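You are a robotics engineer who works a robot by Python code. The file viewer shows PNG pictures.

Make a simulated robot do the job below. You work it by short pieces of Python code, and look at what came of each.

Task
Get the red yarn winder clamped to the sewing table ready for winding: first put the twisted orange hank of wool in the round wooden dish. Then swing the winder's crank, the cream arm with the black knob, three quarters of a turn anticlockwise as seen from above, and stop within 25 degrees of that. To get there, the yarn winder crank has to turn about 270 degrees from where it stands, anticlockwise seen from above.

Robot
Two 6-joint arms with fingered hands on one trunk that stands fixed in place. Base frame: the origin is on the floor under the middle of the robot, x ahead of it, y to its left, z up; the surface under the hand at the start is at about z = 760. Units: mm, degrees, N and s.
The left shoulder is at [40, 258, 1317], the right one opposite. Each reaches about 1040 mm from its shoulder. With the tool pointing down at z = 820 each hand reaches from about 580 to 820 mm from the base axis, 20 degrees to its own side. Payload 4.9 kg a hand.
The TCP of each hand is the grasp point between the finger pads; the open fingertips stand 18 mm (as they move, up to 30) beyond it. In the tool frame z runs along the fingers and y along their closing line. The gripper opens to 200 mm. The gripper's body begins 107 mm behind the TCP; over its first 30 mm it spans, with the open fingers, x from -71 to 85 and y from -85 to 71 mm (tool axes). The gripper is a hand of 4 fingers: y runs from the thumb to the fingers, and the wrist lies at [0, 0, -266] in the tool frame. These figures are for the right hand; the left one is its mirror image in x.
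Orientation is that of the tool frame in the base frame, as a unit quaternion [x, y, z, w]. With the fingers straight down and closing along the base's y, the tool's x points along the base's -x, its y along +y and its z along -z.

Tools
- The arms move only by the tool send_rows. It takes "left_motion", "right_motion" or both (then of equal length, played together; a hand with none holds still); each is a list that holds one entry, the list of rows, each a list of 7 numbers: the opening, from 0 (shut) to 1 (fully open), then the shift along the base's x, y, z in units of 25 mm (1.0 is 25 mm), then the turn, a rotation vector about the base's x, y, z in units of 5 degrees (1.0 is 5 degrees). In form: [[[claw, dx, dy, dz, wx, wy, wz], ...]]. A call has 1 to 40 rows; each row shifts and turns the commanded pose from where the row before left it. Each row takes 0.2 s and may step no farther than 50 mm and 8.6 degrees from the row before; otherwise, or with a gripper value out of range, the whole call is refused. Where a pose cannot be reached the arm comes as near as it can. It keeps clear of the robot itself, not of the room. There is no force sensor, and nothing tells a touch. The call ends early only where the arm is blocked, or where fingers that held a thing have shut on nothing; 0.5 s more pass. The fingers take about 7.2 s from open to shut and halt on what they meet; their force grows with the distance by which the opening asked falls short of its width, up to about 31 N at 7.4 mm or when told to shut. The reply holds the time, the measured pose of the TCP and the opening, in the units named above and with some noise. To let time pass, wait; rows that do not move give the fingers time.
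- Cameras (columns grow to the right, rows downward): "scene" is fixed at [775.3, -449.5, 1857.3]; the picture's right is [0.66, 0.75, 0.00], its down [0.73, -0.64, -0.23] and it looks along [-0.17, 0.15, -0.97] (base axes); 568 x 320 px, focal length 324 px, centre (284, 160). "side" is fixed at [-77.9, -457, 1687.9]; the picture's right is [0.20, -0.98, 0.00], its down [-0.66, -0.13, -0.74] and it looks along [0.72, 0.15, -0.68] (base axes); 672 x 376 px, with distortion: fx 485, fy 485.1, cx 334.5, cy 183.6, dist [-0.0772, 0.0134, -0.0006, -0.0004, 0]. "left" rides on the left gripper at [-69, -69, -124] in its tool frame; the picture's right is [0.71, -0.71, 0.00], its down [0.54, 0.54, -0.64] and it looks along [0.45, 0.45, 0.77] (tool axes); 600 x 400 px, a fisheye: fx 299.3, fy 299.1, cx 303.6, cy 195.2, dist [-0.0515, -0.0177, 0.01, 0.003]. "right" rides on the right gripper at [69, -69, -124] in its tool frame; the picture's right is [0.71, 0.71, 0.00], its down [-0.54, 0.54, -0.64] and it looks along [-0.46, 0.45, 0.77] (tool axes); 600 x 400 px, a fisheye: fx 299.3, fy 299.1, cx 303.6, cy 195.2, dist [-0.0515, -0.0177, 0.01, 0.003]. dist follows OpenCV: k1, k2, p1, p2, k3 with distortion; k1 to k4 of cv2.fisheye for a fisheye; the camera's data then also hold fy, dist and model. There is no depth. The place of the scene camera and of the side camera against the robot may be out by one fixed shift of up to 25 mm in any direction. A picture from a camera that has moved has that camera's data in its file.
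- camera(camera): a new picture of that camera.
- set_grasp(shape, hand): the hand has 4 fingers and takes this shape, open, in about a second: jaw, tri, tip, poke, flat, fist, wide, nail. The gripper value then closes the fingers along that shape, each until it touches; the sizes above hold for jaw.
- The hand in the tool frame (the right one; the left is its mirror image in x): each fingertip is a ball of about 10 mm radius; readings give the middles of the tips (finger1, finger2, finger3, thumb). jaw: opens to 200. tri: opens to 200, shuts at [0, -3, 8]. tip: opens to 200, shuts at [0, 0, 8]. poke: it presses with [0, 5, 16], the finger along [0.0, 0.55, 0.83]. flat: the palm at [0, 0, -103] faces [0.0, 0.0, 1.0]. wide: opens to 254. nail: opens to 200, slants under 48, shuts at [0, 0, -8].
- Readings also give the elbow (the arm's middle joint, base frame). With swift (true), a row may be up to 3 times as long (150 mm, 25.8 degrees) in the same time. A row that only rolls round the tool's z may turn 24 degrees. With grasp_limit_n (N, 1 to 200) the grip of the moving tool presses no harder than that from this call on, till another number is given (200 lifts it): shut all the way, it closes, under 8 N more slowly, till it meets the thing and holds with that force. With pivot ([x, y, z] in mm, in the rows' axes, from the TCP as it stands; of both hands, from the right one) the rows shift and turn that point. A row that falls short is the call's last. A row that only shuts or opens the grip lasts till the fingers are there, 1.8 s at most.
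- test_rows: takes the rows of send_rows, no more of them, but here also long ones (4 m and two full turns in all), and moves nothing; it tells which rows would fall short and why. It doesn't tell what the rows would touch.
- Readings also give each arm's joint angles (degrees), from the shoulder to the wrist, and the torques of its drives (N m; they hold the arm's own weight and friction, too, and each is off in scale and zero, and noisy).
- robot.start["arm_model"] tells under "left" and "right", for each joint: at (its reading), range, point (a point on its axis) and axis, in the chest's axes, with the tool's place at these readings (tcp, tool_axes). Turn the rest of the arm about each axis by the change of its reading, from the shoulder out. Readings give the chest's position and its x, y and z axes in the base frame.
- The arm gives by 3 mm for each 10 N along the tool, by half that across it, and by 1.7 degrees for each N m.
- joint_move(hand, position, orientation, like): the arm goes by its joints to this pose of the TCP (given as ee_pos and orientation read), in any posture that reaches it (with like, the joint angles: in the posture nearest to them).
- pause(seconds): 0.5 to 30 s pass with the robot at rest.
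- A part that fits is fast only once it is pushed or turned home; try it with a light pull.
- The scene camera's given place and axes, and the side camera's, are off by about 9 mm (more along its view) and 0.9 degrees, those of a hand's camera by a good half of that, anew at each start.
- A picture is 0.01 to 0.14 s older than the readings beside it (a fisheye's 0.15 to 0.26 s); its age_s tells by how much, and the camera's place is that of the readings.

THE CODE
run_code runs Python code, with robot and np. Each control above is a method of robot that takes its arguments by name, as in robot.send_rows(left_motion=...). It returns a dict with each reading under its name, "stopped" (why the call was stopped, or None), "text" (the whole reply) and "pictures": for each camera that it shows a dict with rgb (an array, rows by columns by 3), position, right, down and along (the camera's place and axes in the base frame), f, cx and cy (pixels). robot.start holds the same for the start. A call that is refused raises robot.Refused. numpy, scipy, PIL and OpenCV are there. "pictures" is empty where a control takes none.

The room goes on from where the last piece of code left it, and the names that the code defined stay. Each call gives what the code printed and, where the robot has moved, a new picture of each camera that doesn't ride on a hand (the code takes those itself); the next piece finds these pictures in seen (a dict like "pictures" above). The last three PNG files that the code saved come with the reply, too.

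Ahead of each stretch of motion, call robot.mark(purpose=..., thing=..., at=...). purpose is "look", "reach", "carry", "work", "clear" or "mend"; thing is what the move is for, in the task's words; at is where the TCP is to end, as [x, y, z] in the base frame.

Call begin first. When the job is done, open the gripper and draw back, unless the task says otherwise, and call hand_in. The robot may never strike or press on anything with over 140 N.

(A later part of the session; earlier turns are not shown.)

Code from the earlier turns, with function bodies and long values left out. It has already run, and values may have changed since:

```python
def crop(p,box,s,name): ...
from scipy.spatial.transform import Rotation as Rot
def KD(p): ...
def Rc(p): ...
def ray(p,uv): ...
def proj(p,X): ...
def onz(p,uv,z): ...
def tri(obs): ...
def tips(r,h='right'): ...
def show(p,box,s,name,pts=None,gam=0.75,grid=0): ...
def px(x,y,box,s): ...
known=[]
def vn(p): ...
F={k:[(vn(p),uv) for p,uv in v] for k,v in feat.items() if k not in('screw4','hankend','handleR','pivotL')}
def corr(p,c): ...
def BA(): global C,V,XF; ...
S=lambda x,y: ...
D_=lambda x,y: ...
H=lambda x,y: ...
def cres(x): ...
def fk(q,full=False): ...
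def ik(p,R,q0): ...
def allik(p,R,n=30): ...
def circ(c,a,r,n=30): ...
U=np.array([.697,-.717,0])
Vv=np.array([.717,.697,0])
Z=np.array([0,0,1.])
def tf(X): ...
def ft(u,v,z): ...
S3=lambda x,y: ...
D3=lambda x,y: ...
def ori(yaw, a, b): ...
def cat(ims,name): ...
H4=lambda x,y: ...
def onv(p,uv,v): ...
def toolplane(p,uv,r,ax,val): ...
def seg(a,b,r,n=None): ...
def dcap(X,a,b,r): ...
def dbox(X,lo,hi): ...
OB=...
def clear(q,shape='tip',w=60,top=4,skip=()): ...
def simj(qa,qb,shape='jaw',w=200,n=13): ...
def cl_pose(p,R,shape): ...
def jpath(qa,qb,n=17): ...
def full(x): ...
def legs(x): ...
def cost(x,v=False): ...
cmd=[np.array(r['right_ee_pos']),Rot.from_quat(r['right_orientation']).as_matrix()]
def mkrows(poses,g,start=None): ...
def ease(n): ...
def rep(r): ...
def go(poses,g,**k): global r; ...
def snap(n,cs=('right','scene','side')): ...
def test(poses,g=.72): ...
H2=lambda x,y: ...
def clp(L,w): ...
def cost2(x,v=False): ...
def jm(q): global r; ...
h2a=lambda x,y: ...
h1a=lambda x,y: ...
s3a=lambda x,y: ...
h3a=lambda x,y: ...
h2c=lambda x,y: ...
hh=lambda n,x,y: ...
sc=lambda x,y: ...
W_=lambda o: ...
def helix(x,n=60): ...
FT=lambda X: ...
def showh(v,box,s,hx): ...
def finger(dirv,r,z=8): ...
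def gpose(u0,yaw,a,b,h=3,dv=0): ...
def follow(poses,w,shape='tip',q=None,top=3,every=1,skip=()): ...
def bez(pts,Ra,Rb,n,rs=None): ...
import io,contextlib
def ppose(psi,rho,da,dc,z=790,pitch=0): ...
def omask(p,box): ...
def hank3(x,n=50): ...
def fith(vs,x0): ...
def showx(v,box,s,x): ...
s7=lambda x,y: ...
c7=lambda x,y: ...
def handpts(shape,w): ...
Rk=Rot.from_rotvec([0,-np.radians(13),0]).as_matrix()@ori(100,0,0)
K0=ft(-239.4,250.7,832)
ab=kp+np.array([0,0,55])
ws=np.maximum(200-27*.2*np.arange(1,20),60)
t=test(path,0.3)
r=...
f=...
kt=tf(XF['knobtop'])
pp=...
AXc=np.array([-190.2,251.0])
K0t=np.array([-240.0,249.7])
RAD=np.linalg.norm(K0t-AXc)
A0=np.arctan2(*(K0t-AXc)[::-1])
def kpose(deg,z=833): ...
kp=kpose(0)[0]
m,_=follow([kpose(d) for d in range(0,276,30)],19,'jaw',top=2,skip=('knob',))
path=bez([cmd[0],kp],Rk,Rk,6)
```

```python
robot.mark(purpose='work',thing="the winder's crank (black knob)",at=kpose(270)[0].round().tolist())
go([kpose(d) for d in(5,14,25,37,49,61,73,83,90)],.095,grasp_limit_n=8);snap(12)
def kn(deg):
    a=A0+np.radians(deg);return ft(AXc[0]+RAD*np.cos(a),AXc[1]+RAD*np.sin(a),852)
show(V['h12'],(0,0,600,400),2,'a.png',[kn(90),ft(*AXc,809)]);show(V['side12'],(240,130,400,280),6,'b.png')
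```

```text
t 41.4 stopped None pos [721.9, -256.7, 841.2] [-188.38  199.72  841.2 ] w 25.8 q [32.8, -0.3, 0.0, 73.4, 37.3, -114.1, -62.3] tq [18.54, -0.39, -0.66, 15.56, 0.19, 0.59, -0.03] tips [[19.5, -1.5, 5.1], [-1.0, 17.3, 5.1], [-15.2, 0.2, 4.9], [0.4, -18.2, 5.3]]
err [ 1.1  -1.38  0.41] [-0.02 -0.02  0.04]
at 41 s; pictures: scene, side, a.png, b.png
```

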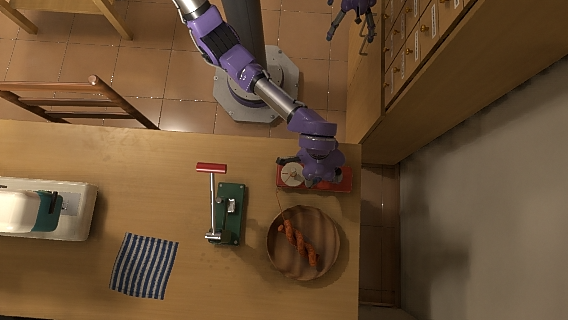

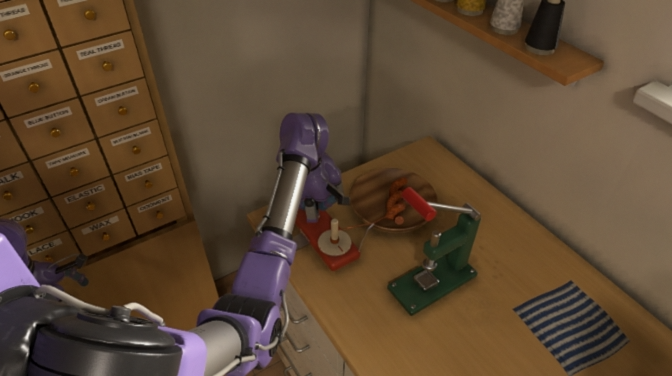

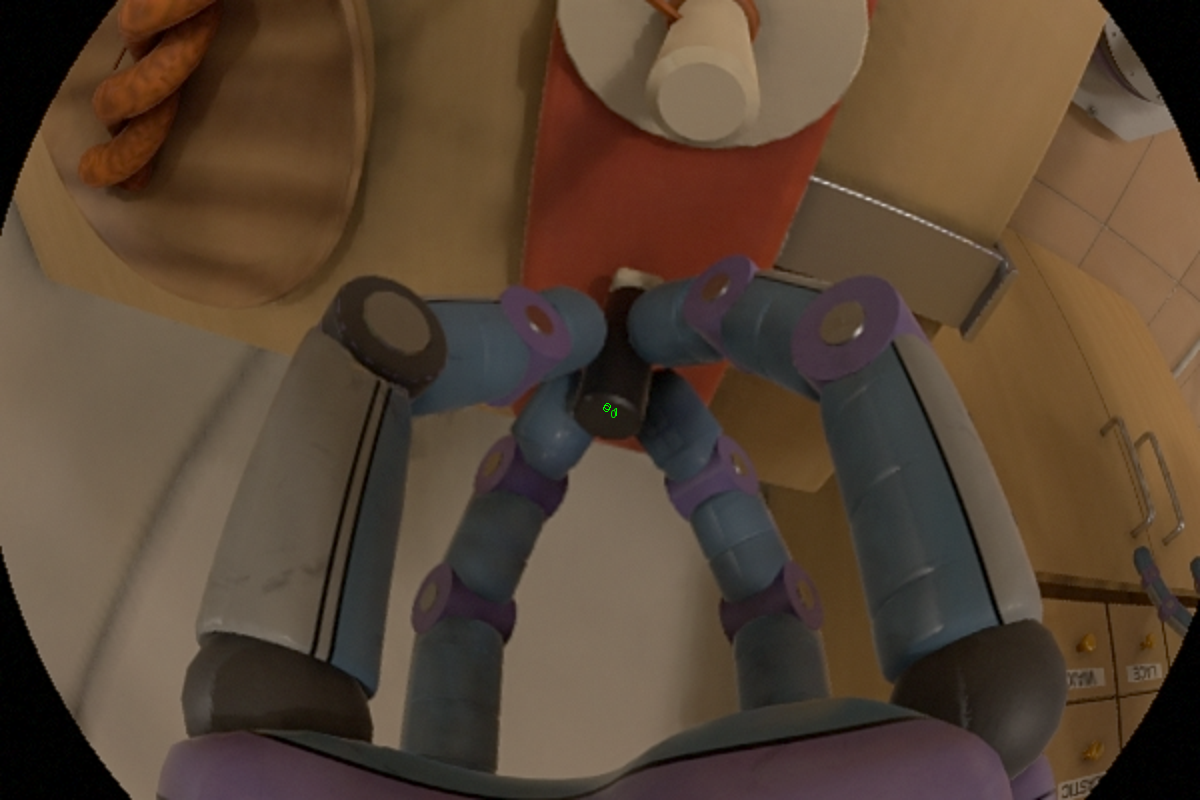

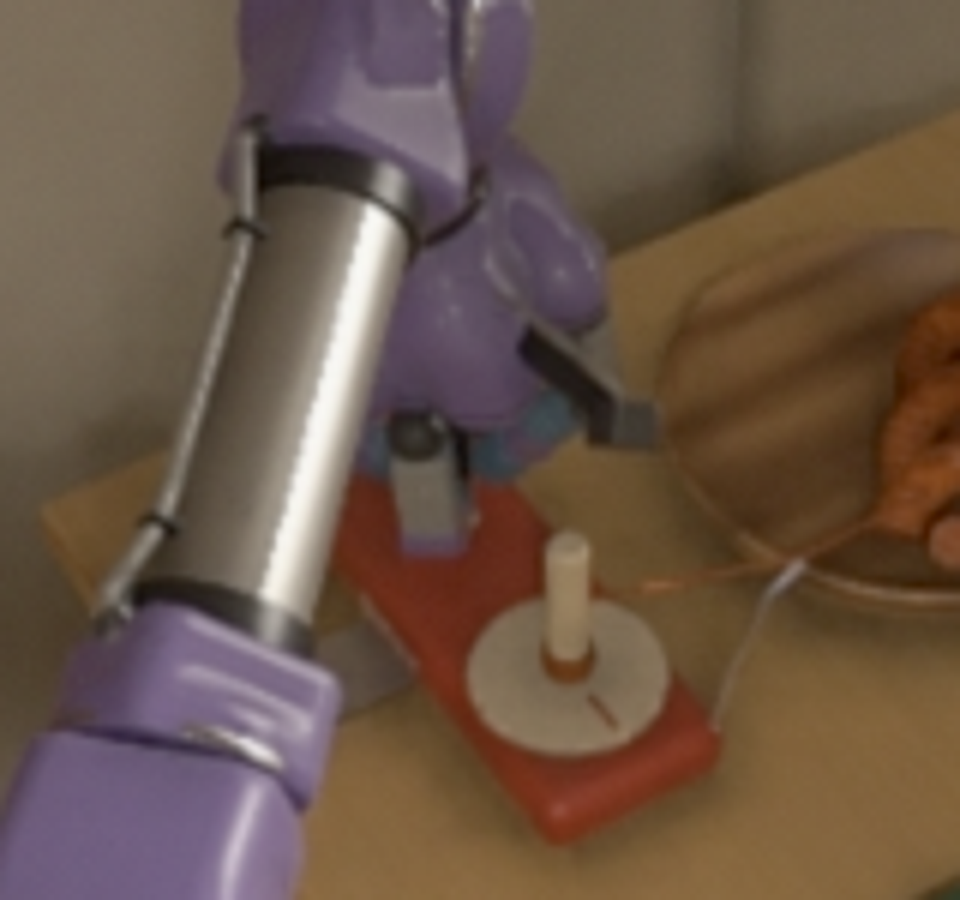

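```python
ds=[95,104]+list(np.linspace(115,245,12))+[256,265,270]
go([kpose(d) for d in ds],.095);snap(13)
show(V['h13'],(0,0,600,400),2,'a.png',[kn(270),ft(*AXc,809)]);show(V['side13'],(240,130,400,280),6,'b.png')
```

```text
t 45.3 stopped None pos [791.6, -184.2, 841.2] [-191.78  300.23  841.2 ] w 25.4 q [46.9, -6.5, 0.0, 49.3, 25.5, -100.4, -64.8] tq [22.25, -4.39, 0.14, 15.93, 0.56, 0.5, 0.11] tips [[17.7, -1.2, 5.3], [-0.1, 15.7, 5.0], [-15.7, -1.5, 5.8], [0.4, -18.2, 5.3]]
err [ 1.2  -0.16  0.41] [-0.02 -0.02  0.04]
at 46 s; pictures: scene, side, a.png, b.png
```

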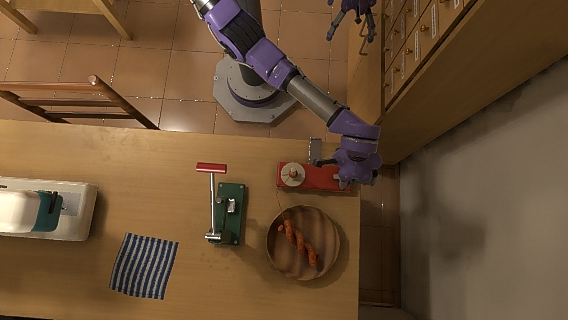

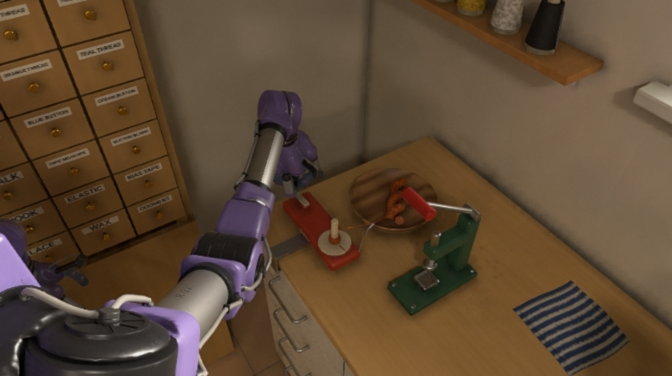

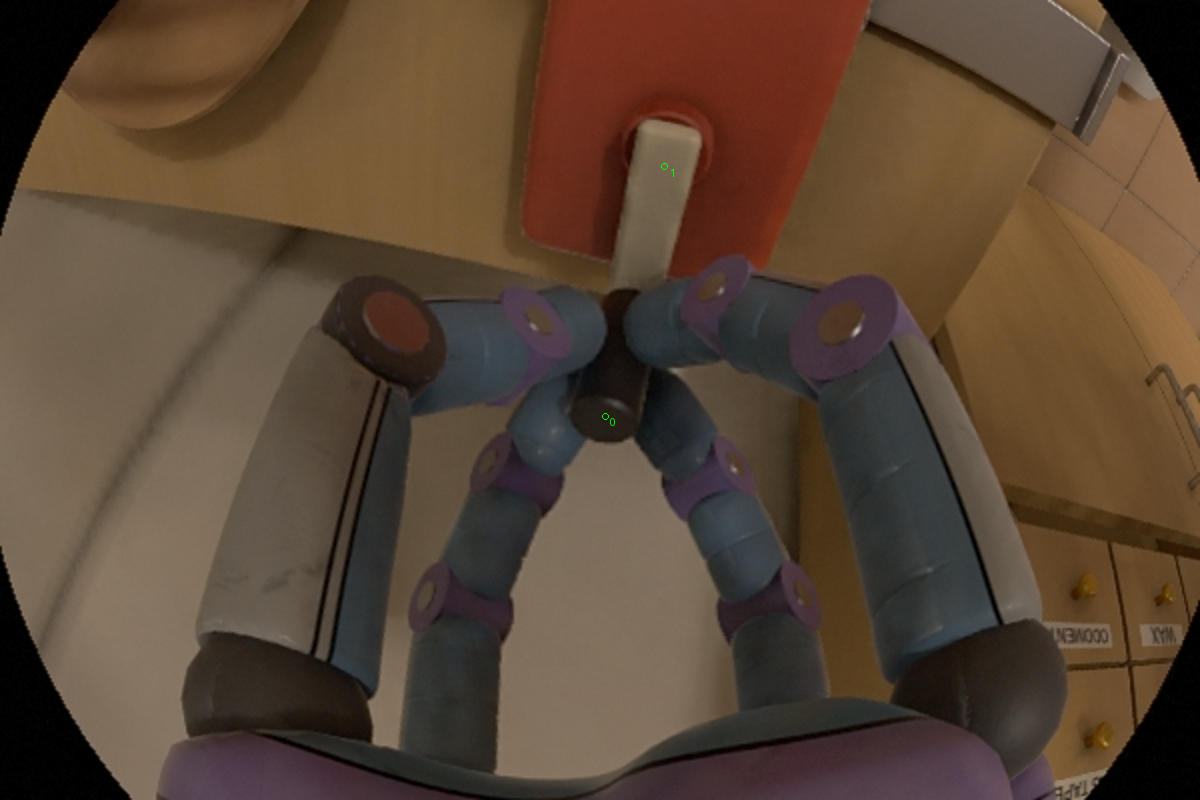

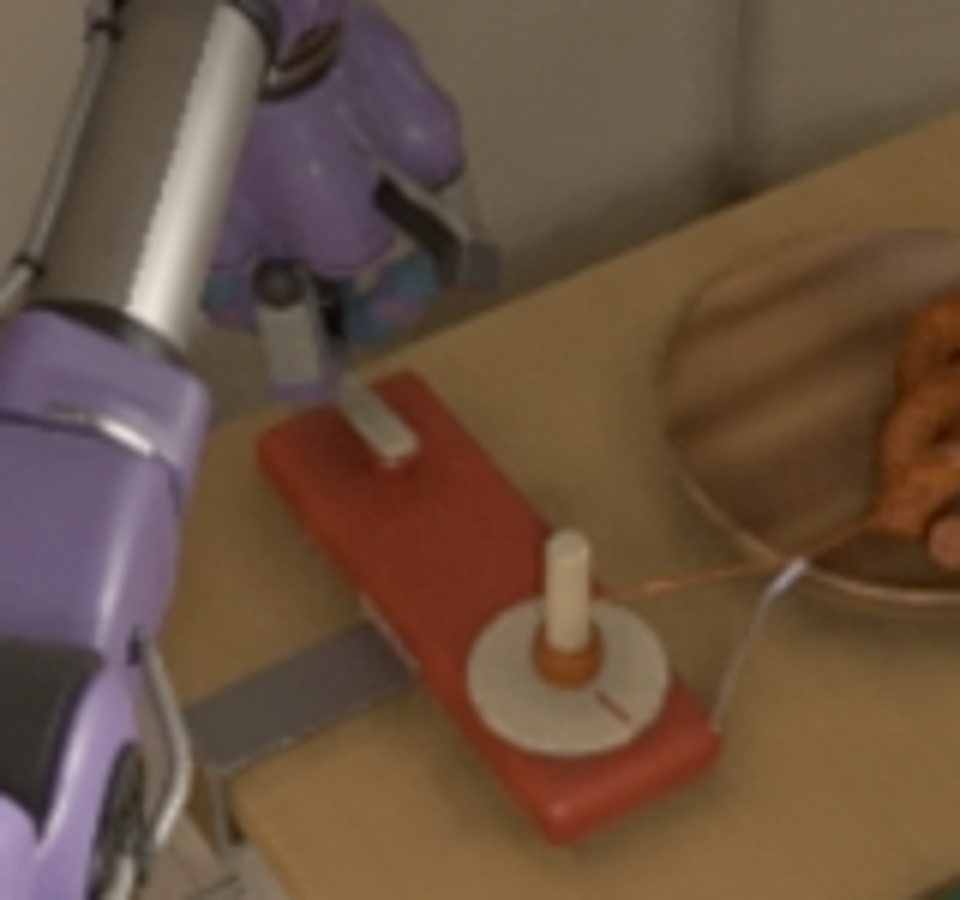

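```python
pe=np.array([690,-215,990.]);Re=Rot.from_rotvec([0,-np.radians(12),0]).as_matrix()@Rk
path=bez([cmd[0],cmd[0]+70*Z,cmd[0]+[-15,-5,135],pe],Rk,Re,11)
m,q=follow(path,np.linspace(55,120,11),'jaw',top=2,every=2,skip=('knob',));t=test(path,1);c=clear(q,'jaw',200);print(m,t,c)
if m>20 and c[0][0]>40 and t.startswith('every'):
    robot.mark(purpose='clear',thing="the winder's crank (black knob)",at=pe.tolist())
    go([tuple(cmd)],.26,grasp_limit_n=200)
    if r['right_grip_width']>44:
        go(path,1.0);snap(14)
        show(V['h14'],(0,0,600,400),2,'a.png',[kn(270),ft(*AXc,809)]);show(V['side14'],(240,130,500,330),5,'b.png',[kn(270)])
        cat([show(V['scene0'],(180,120,380,300),4,'/tmp/t.jpg'),show(V['scene14'],(180,120,380,300),4,'/tmp/t.jpg',[kn(270)])],'c.png')
```

```text
[-193.  299.  853.] [  46.   -7.    0.   52.   26. -102.  -64.] 0.0 [(36.2, 'f1', 'winder'), (46.5, 'th', 'winder')]
[-194.  297.  887.] [  44.   -7.    0.   60.   28. -108.  -62.] 0.0 [(67.8, 'f1', 'winder'), (80.6, 'f2', 'winder')]
[-199.  287.  927.] [  42.   -7.    0.   69.   31. -114.  -60.] 0.0 [(103.7, 'f1', 'winder'), (118.4, 'f2', 'winder')]
[-210.  265.  961.] [  38.   -8.    0.   81.   34. -121.  -57.] 0.0 [(121.6, 'f1', 'spindle'), (133.6, 'f1', 'winder')]
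[-226.  235.  982.] [  33.   -8.    0.   92.   37. -127.  -55.] 0.0 [(114.6, 'f1', 'spindle'), (129.3, 'th', 'spindle')]
[-241.  206.  990.] [  29.   -7.    0.  100.   40. -130.  -54.] 0.0 [(112.0, 'f1', 'spindle'), (119.8, 'th', 'spindle')]
36.2 every row is in reach [(108.3, 'f1', 'spindle'), (120.7, 'th', 'spindle'), (139.4, 'f2', 'knob'), (142.9, 'cam', 'handle')]
t 46.7 stopped None pos [790.0, -184.0, 841.2] [-193.04  299.22  841.2 ] w 52.5 q [46.9, -6.5, 0.0, 49.3, 25.5, -100.3, -64.8] tq [21.92, -3.57, -0.07, 16.96, 0.01, 0.3, 0.12] tips [[35.4, -0.2, 8.4], [0.2, 34.7, 7.6], [-34.5, -1.3, 7.4], [-0.5, -35.0, 8.1]]
err [-0.4   0.04  0.41] [-0.02 -0.02  0.04]
t 49.4 stopped None pos [690.5, -214.6, 990.0] [-240.45  206.55  990.  ] w 199.5 q [28.8, -7.3, 0.0, 99.9, 40.0, -130.5, -53.7] tq [17.58, -2.8, -0.67, 15.96, 0.11, 0.5, 0.05] tips [[110.7, 0.0, 7.9], [-0.5, 110.1, 7.6], [-110.2, -0.4, 8.6], [0.5, -110.6, 7.8]]
err [0.5 0.4 0. ] [0.2  0.21 0.03]
at 49 s; pictures: scene, side, a.png, b.png, c.png
```

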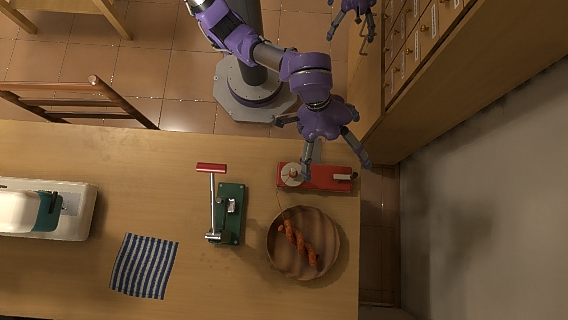

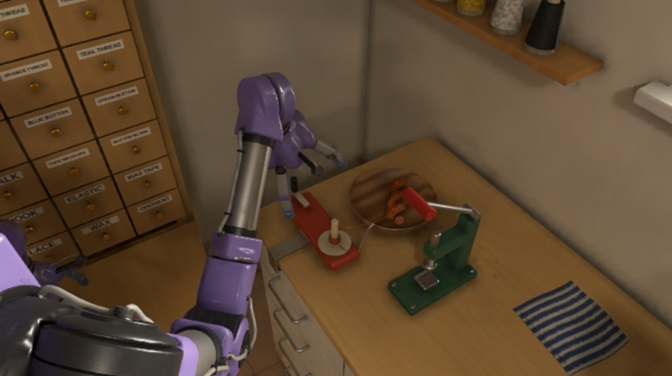

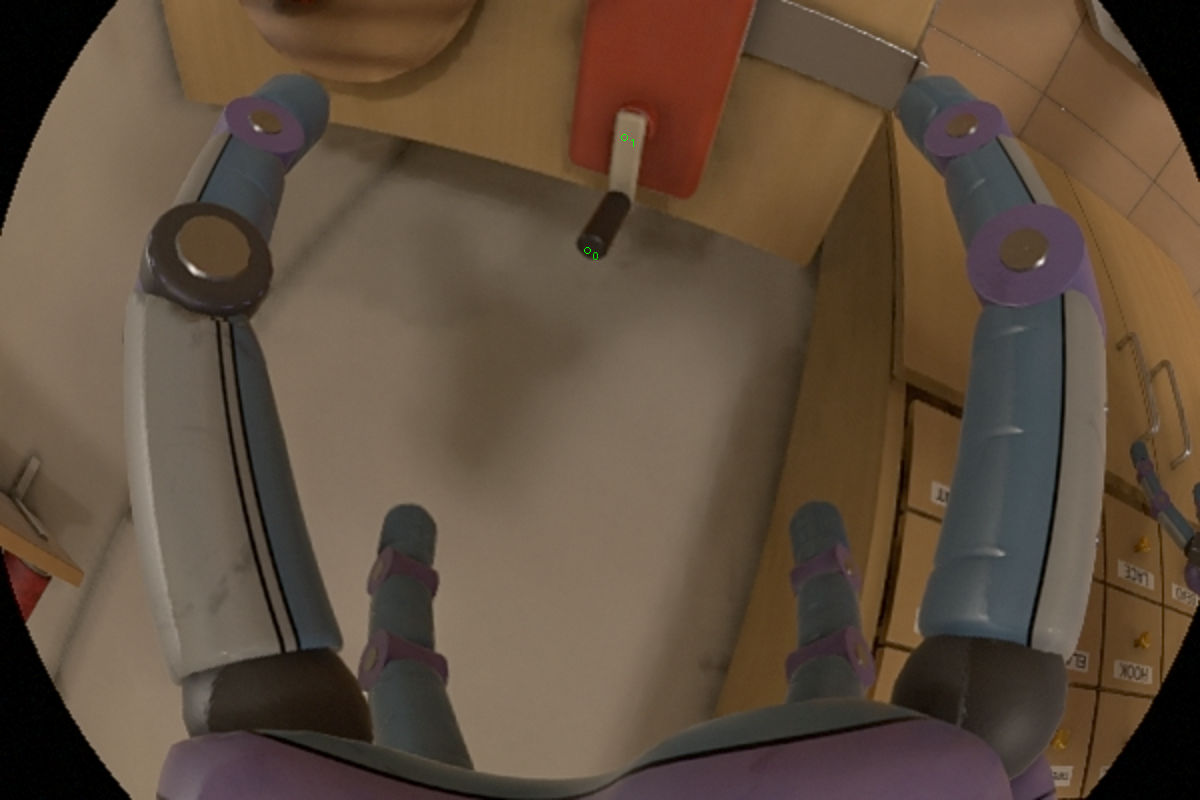

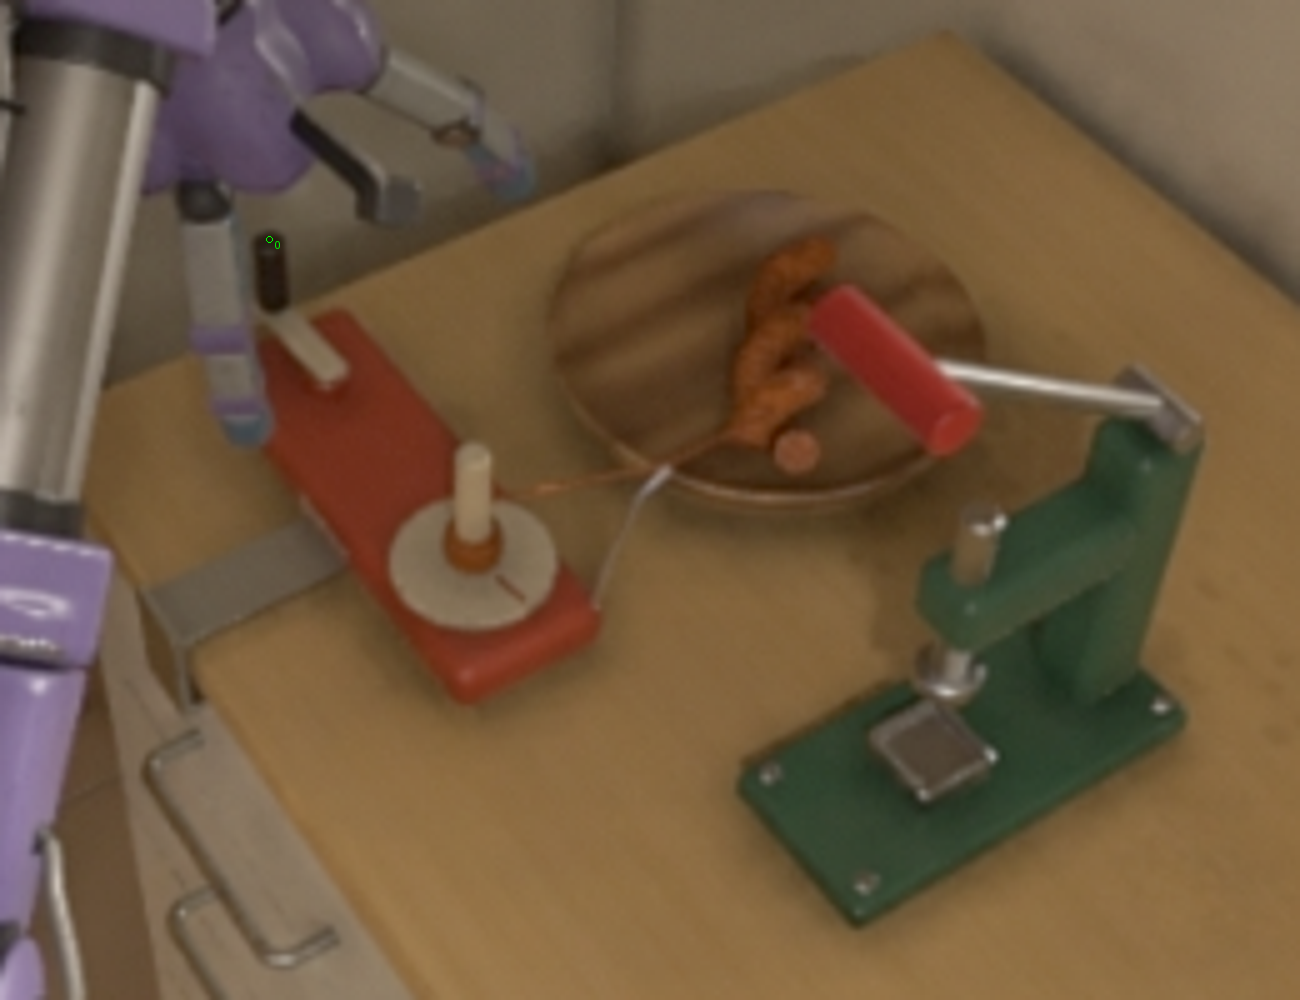

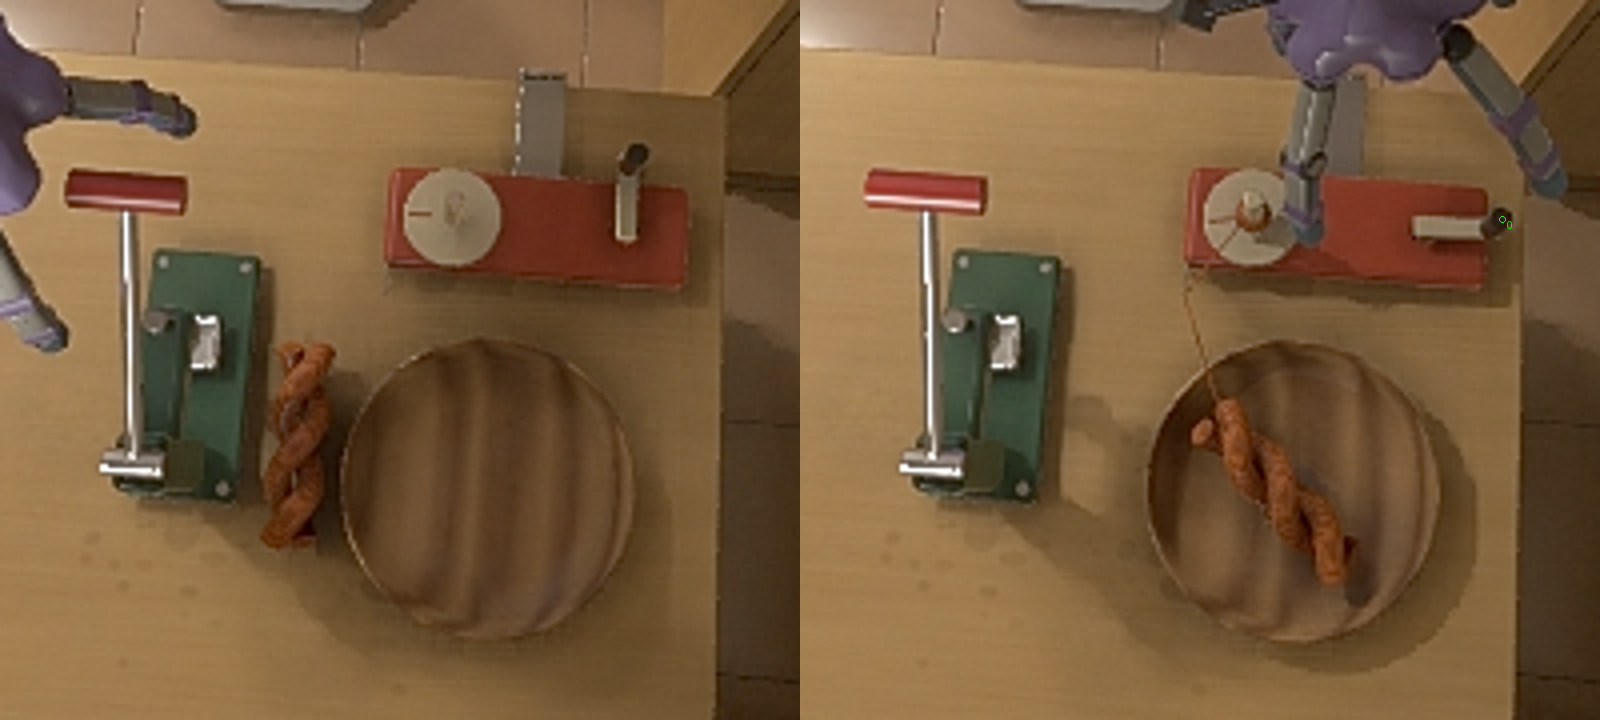

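Request:
hand_in()

```text
Handed in.
```

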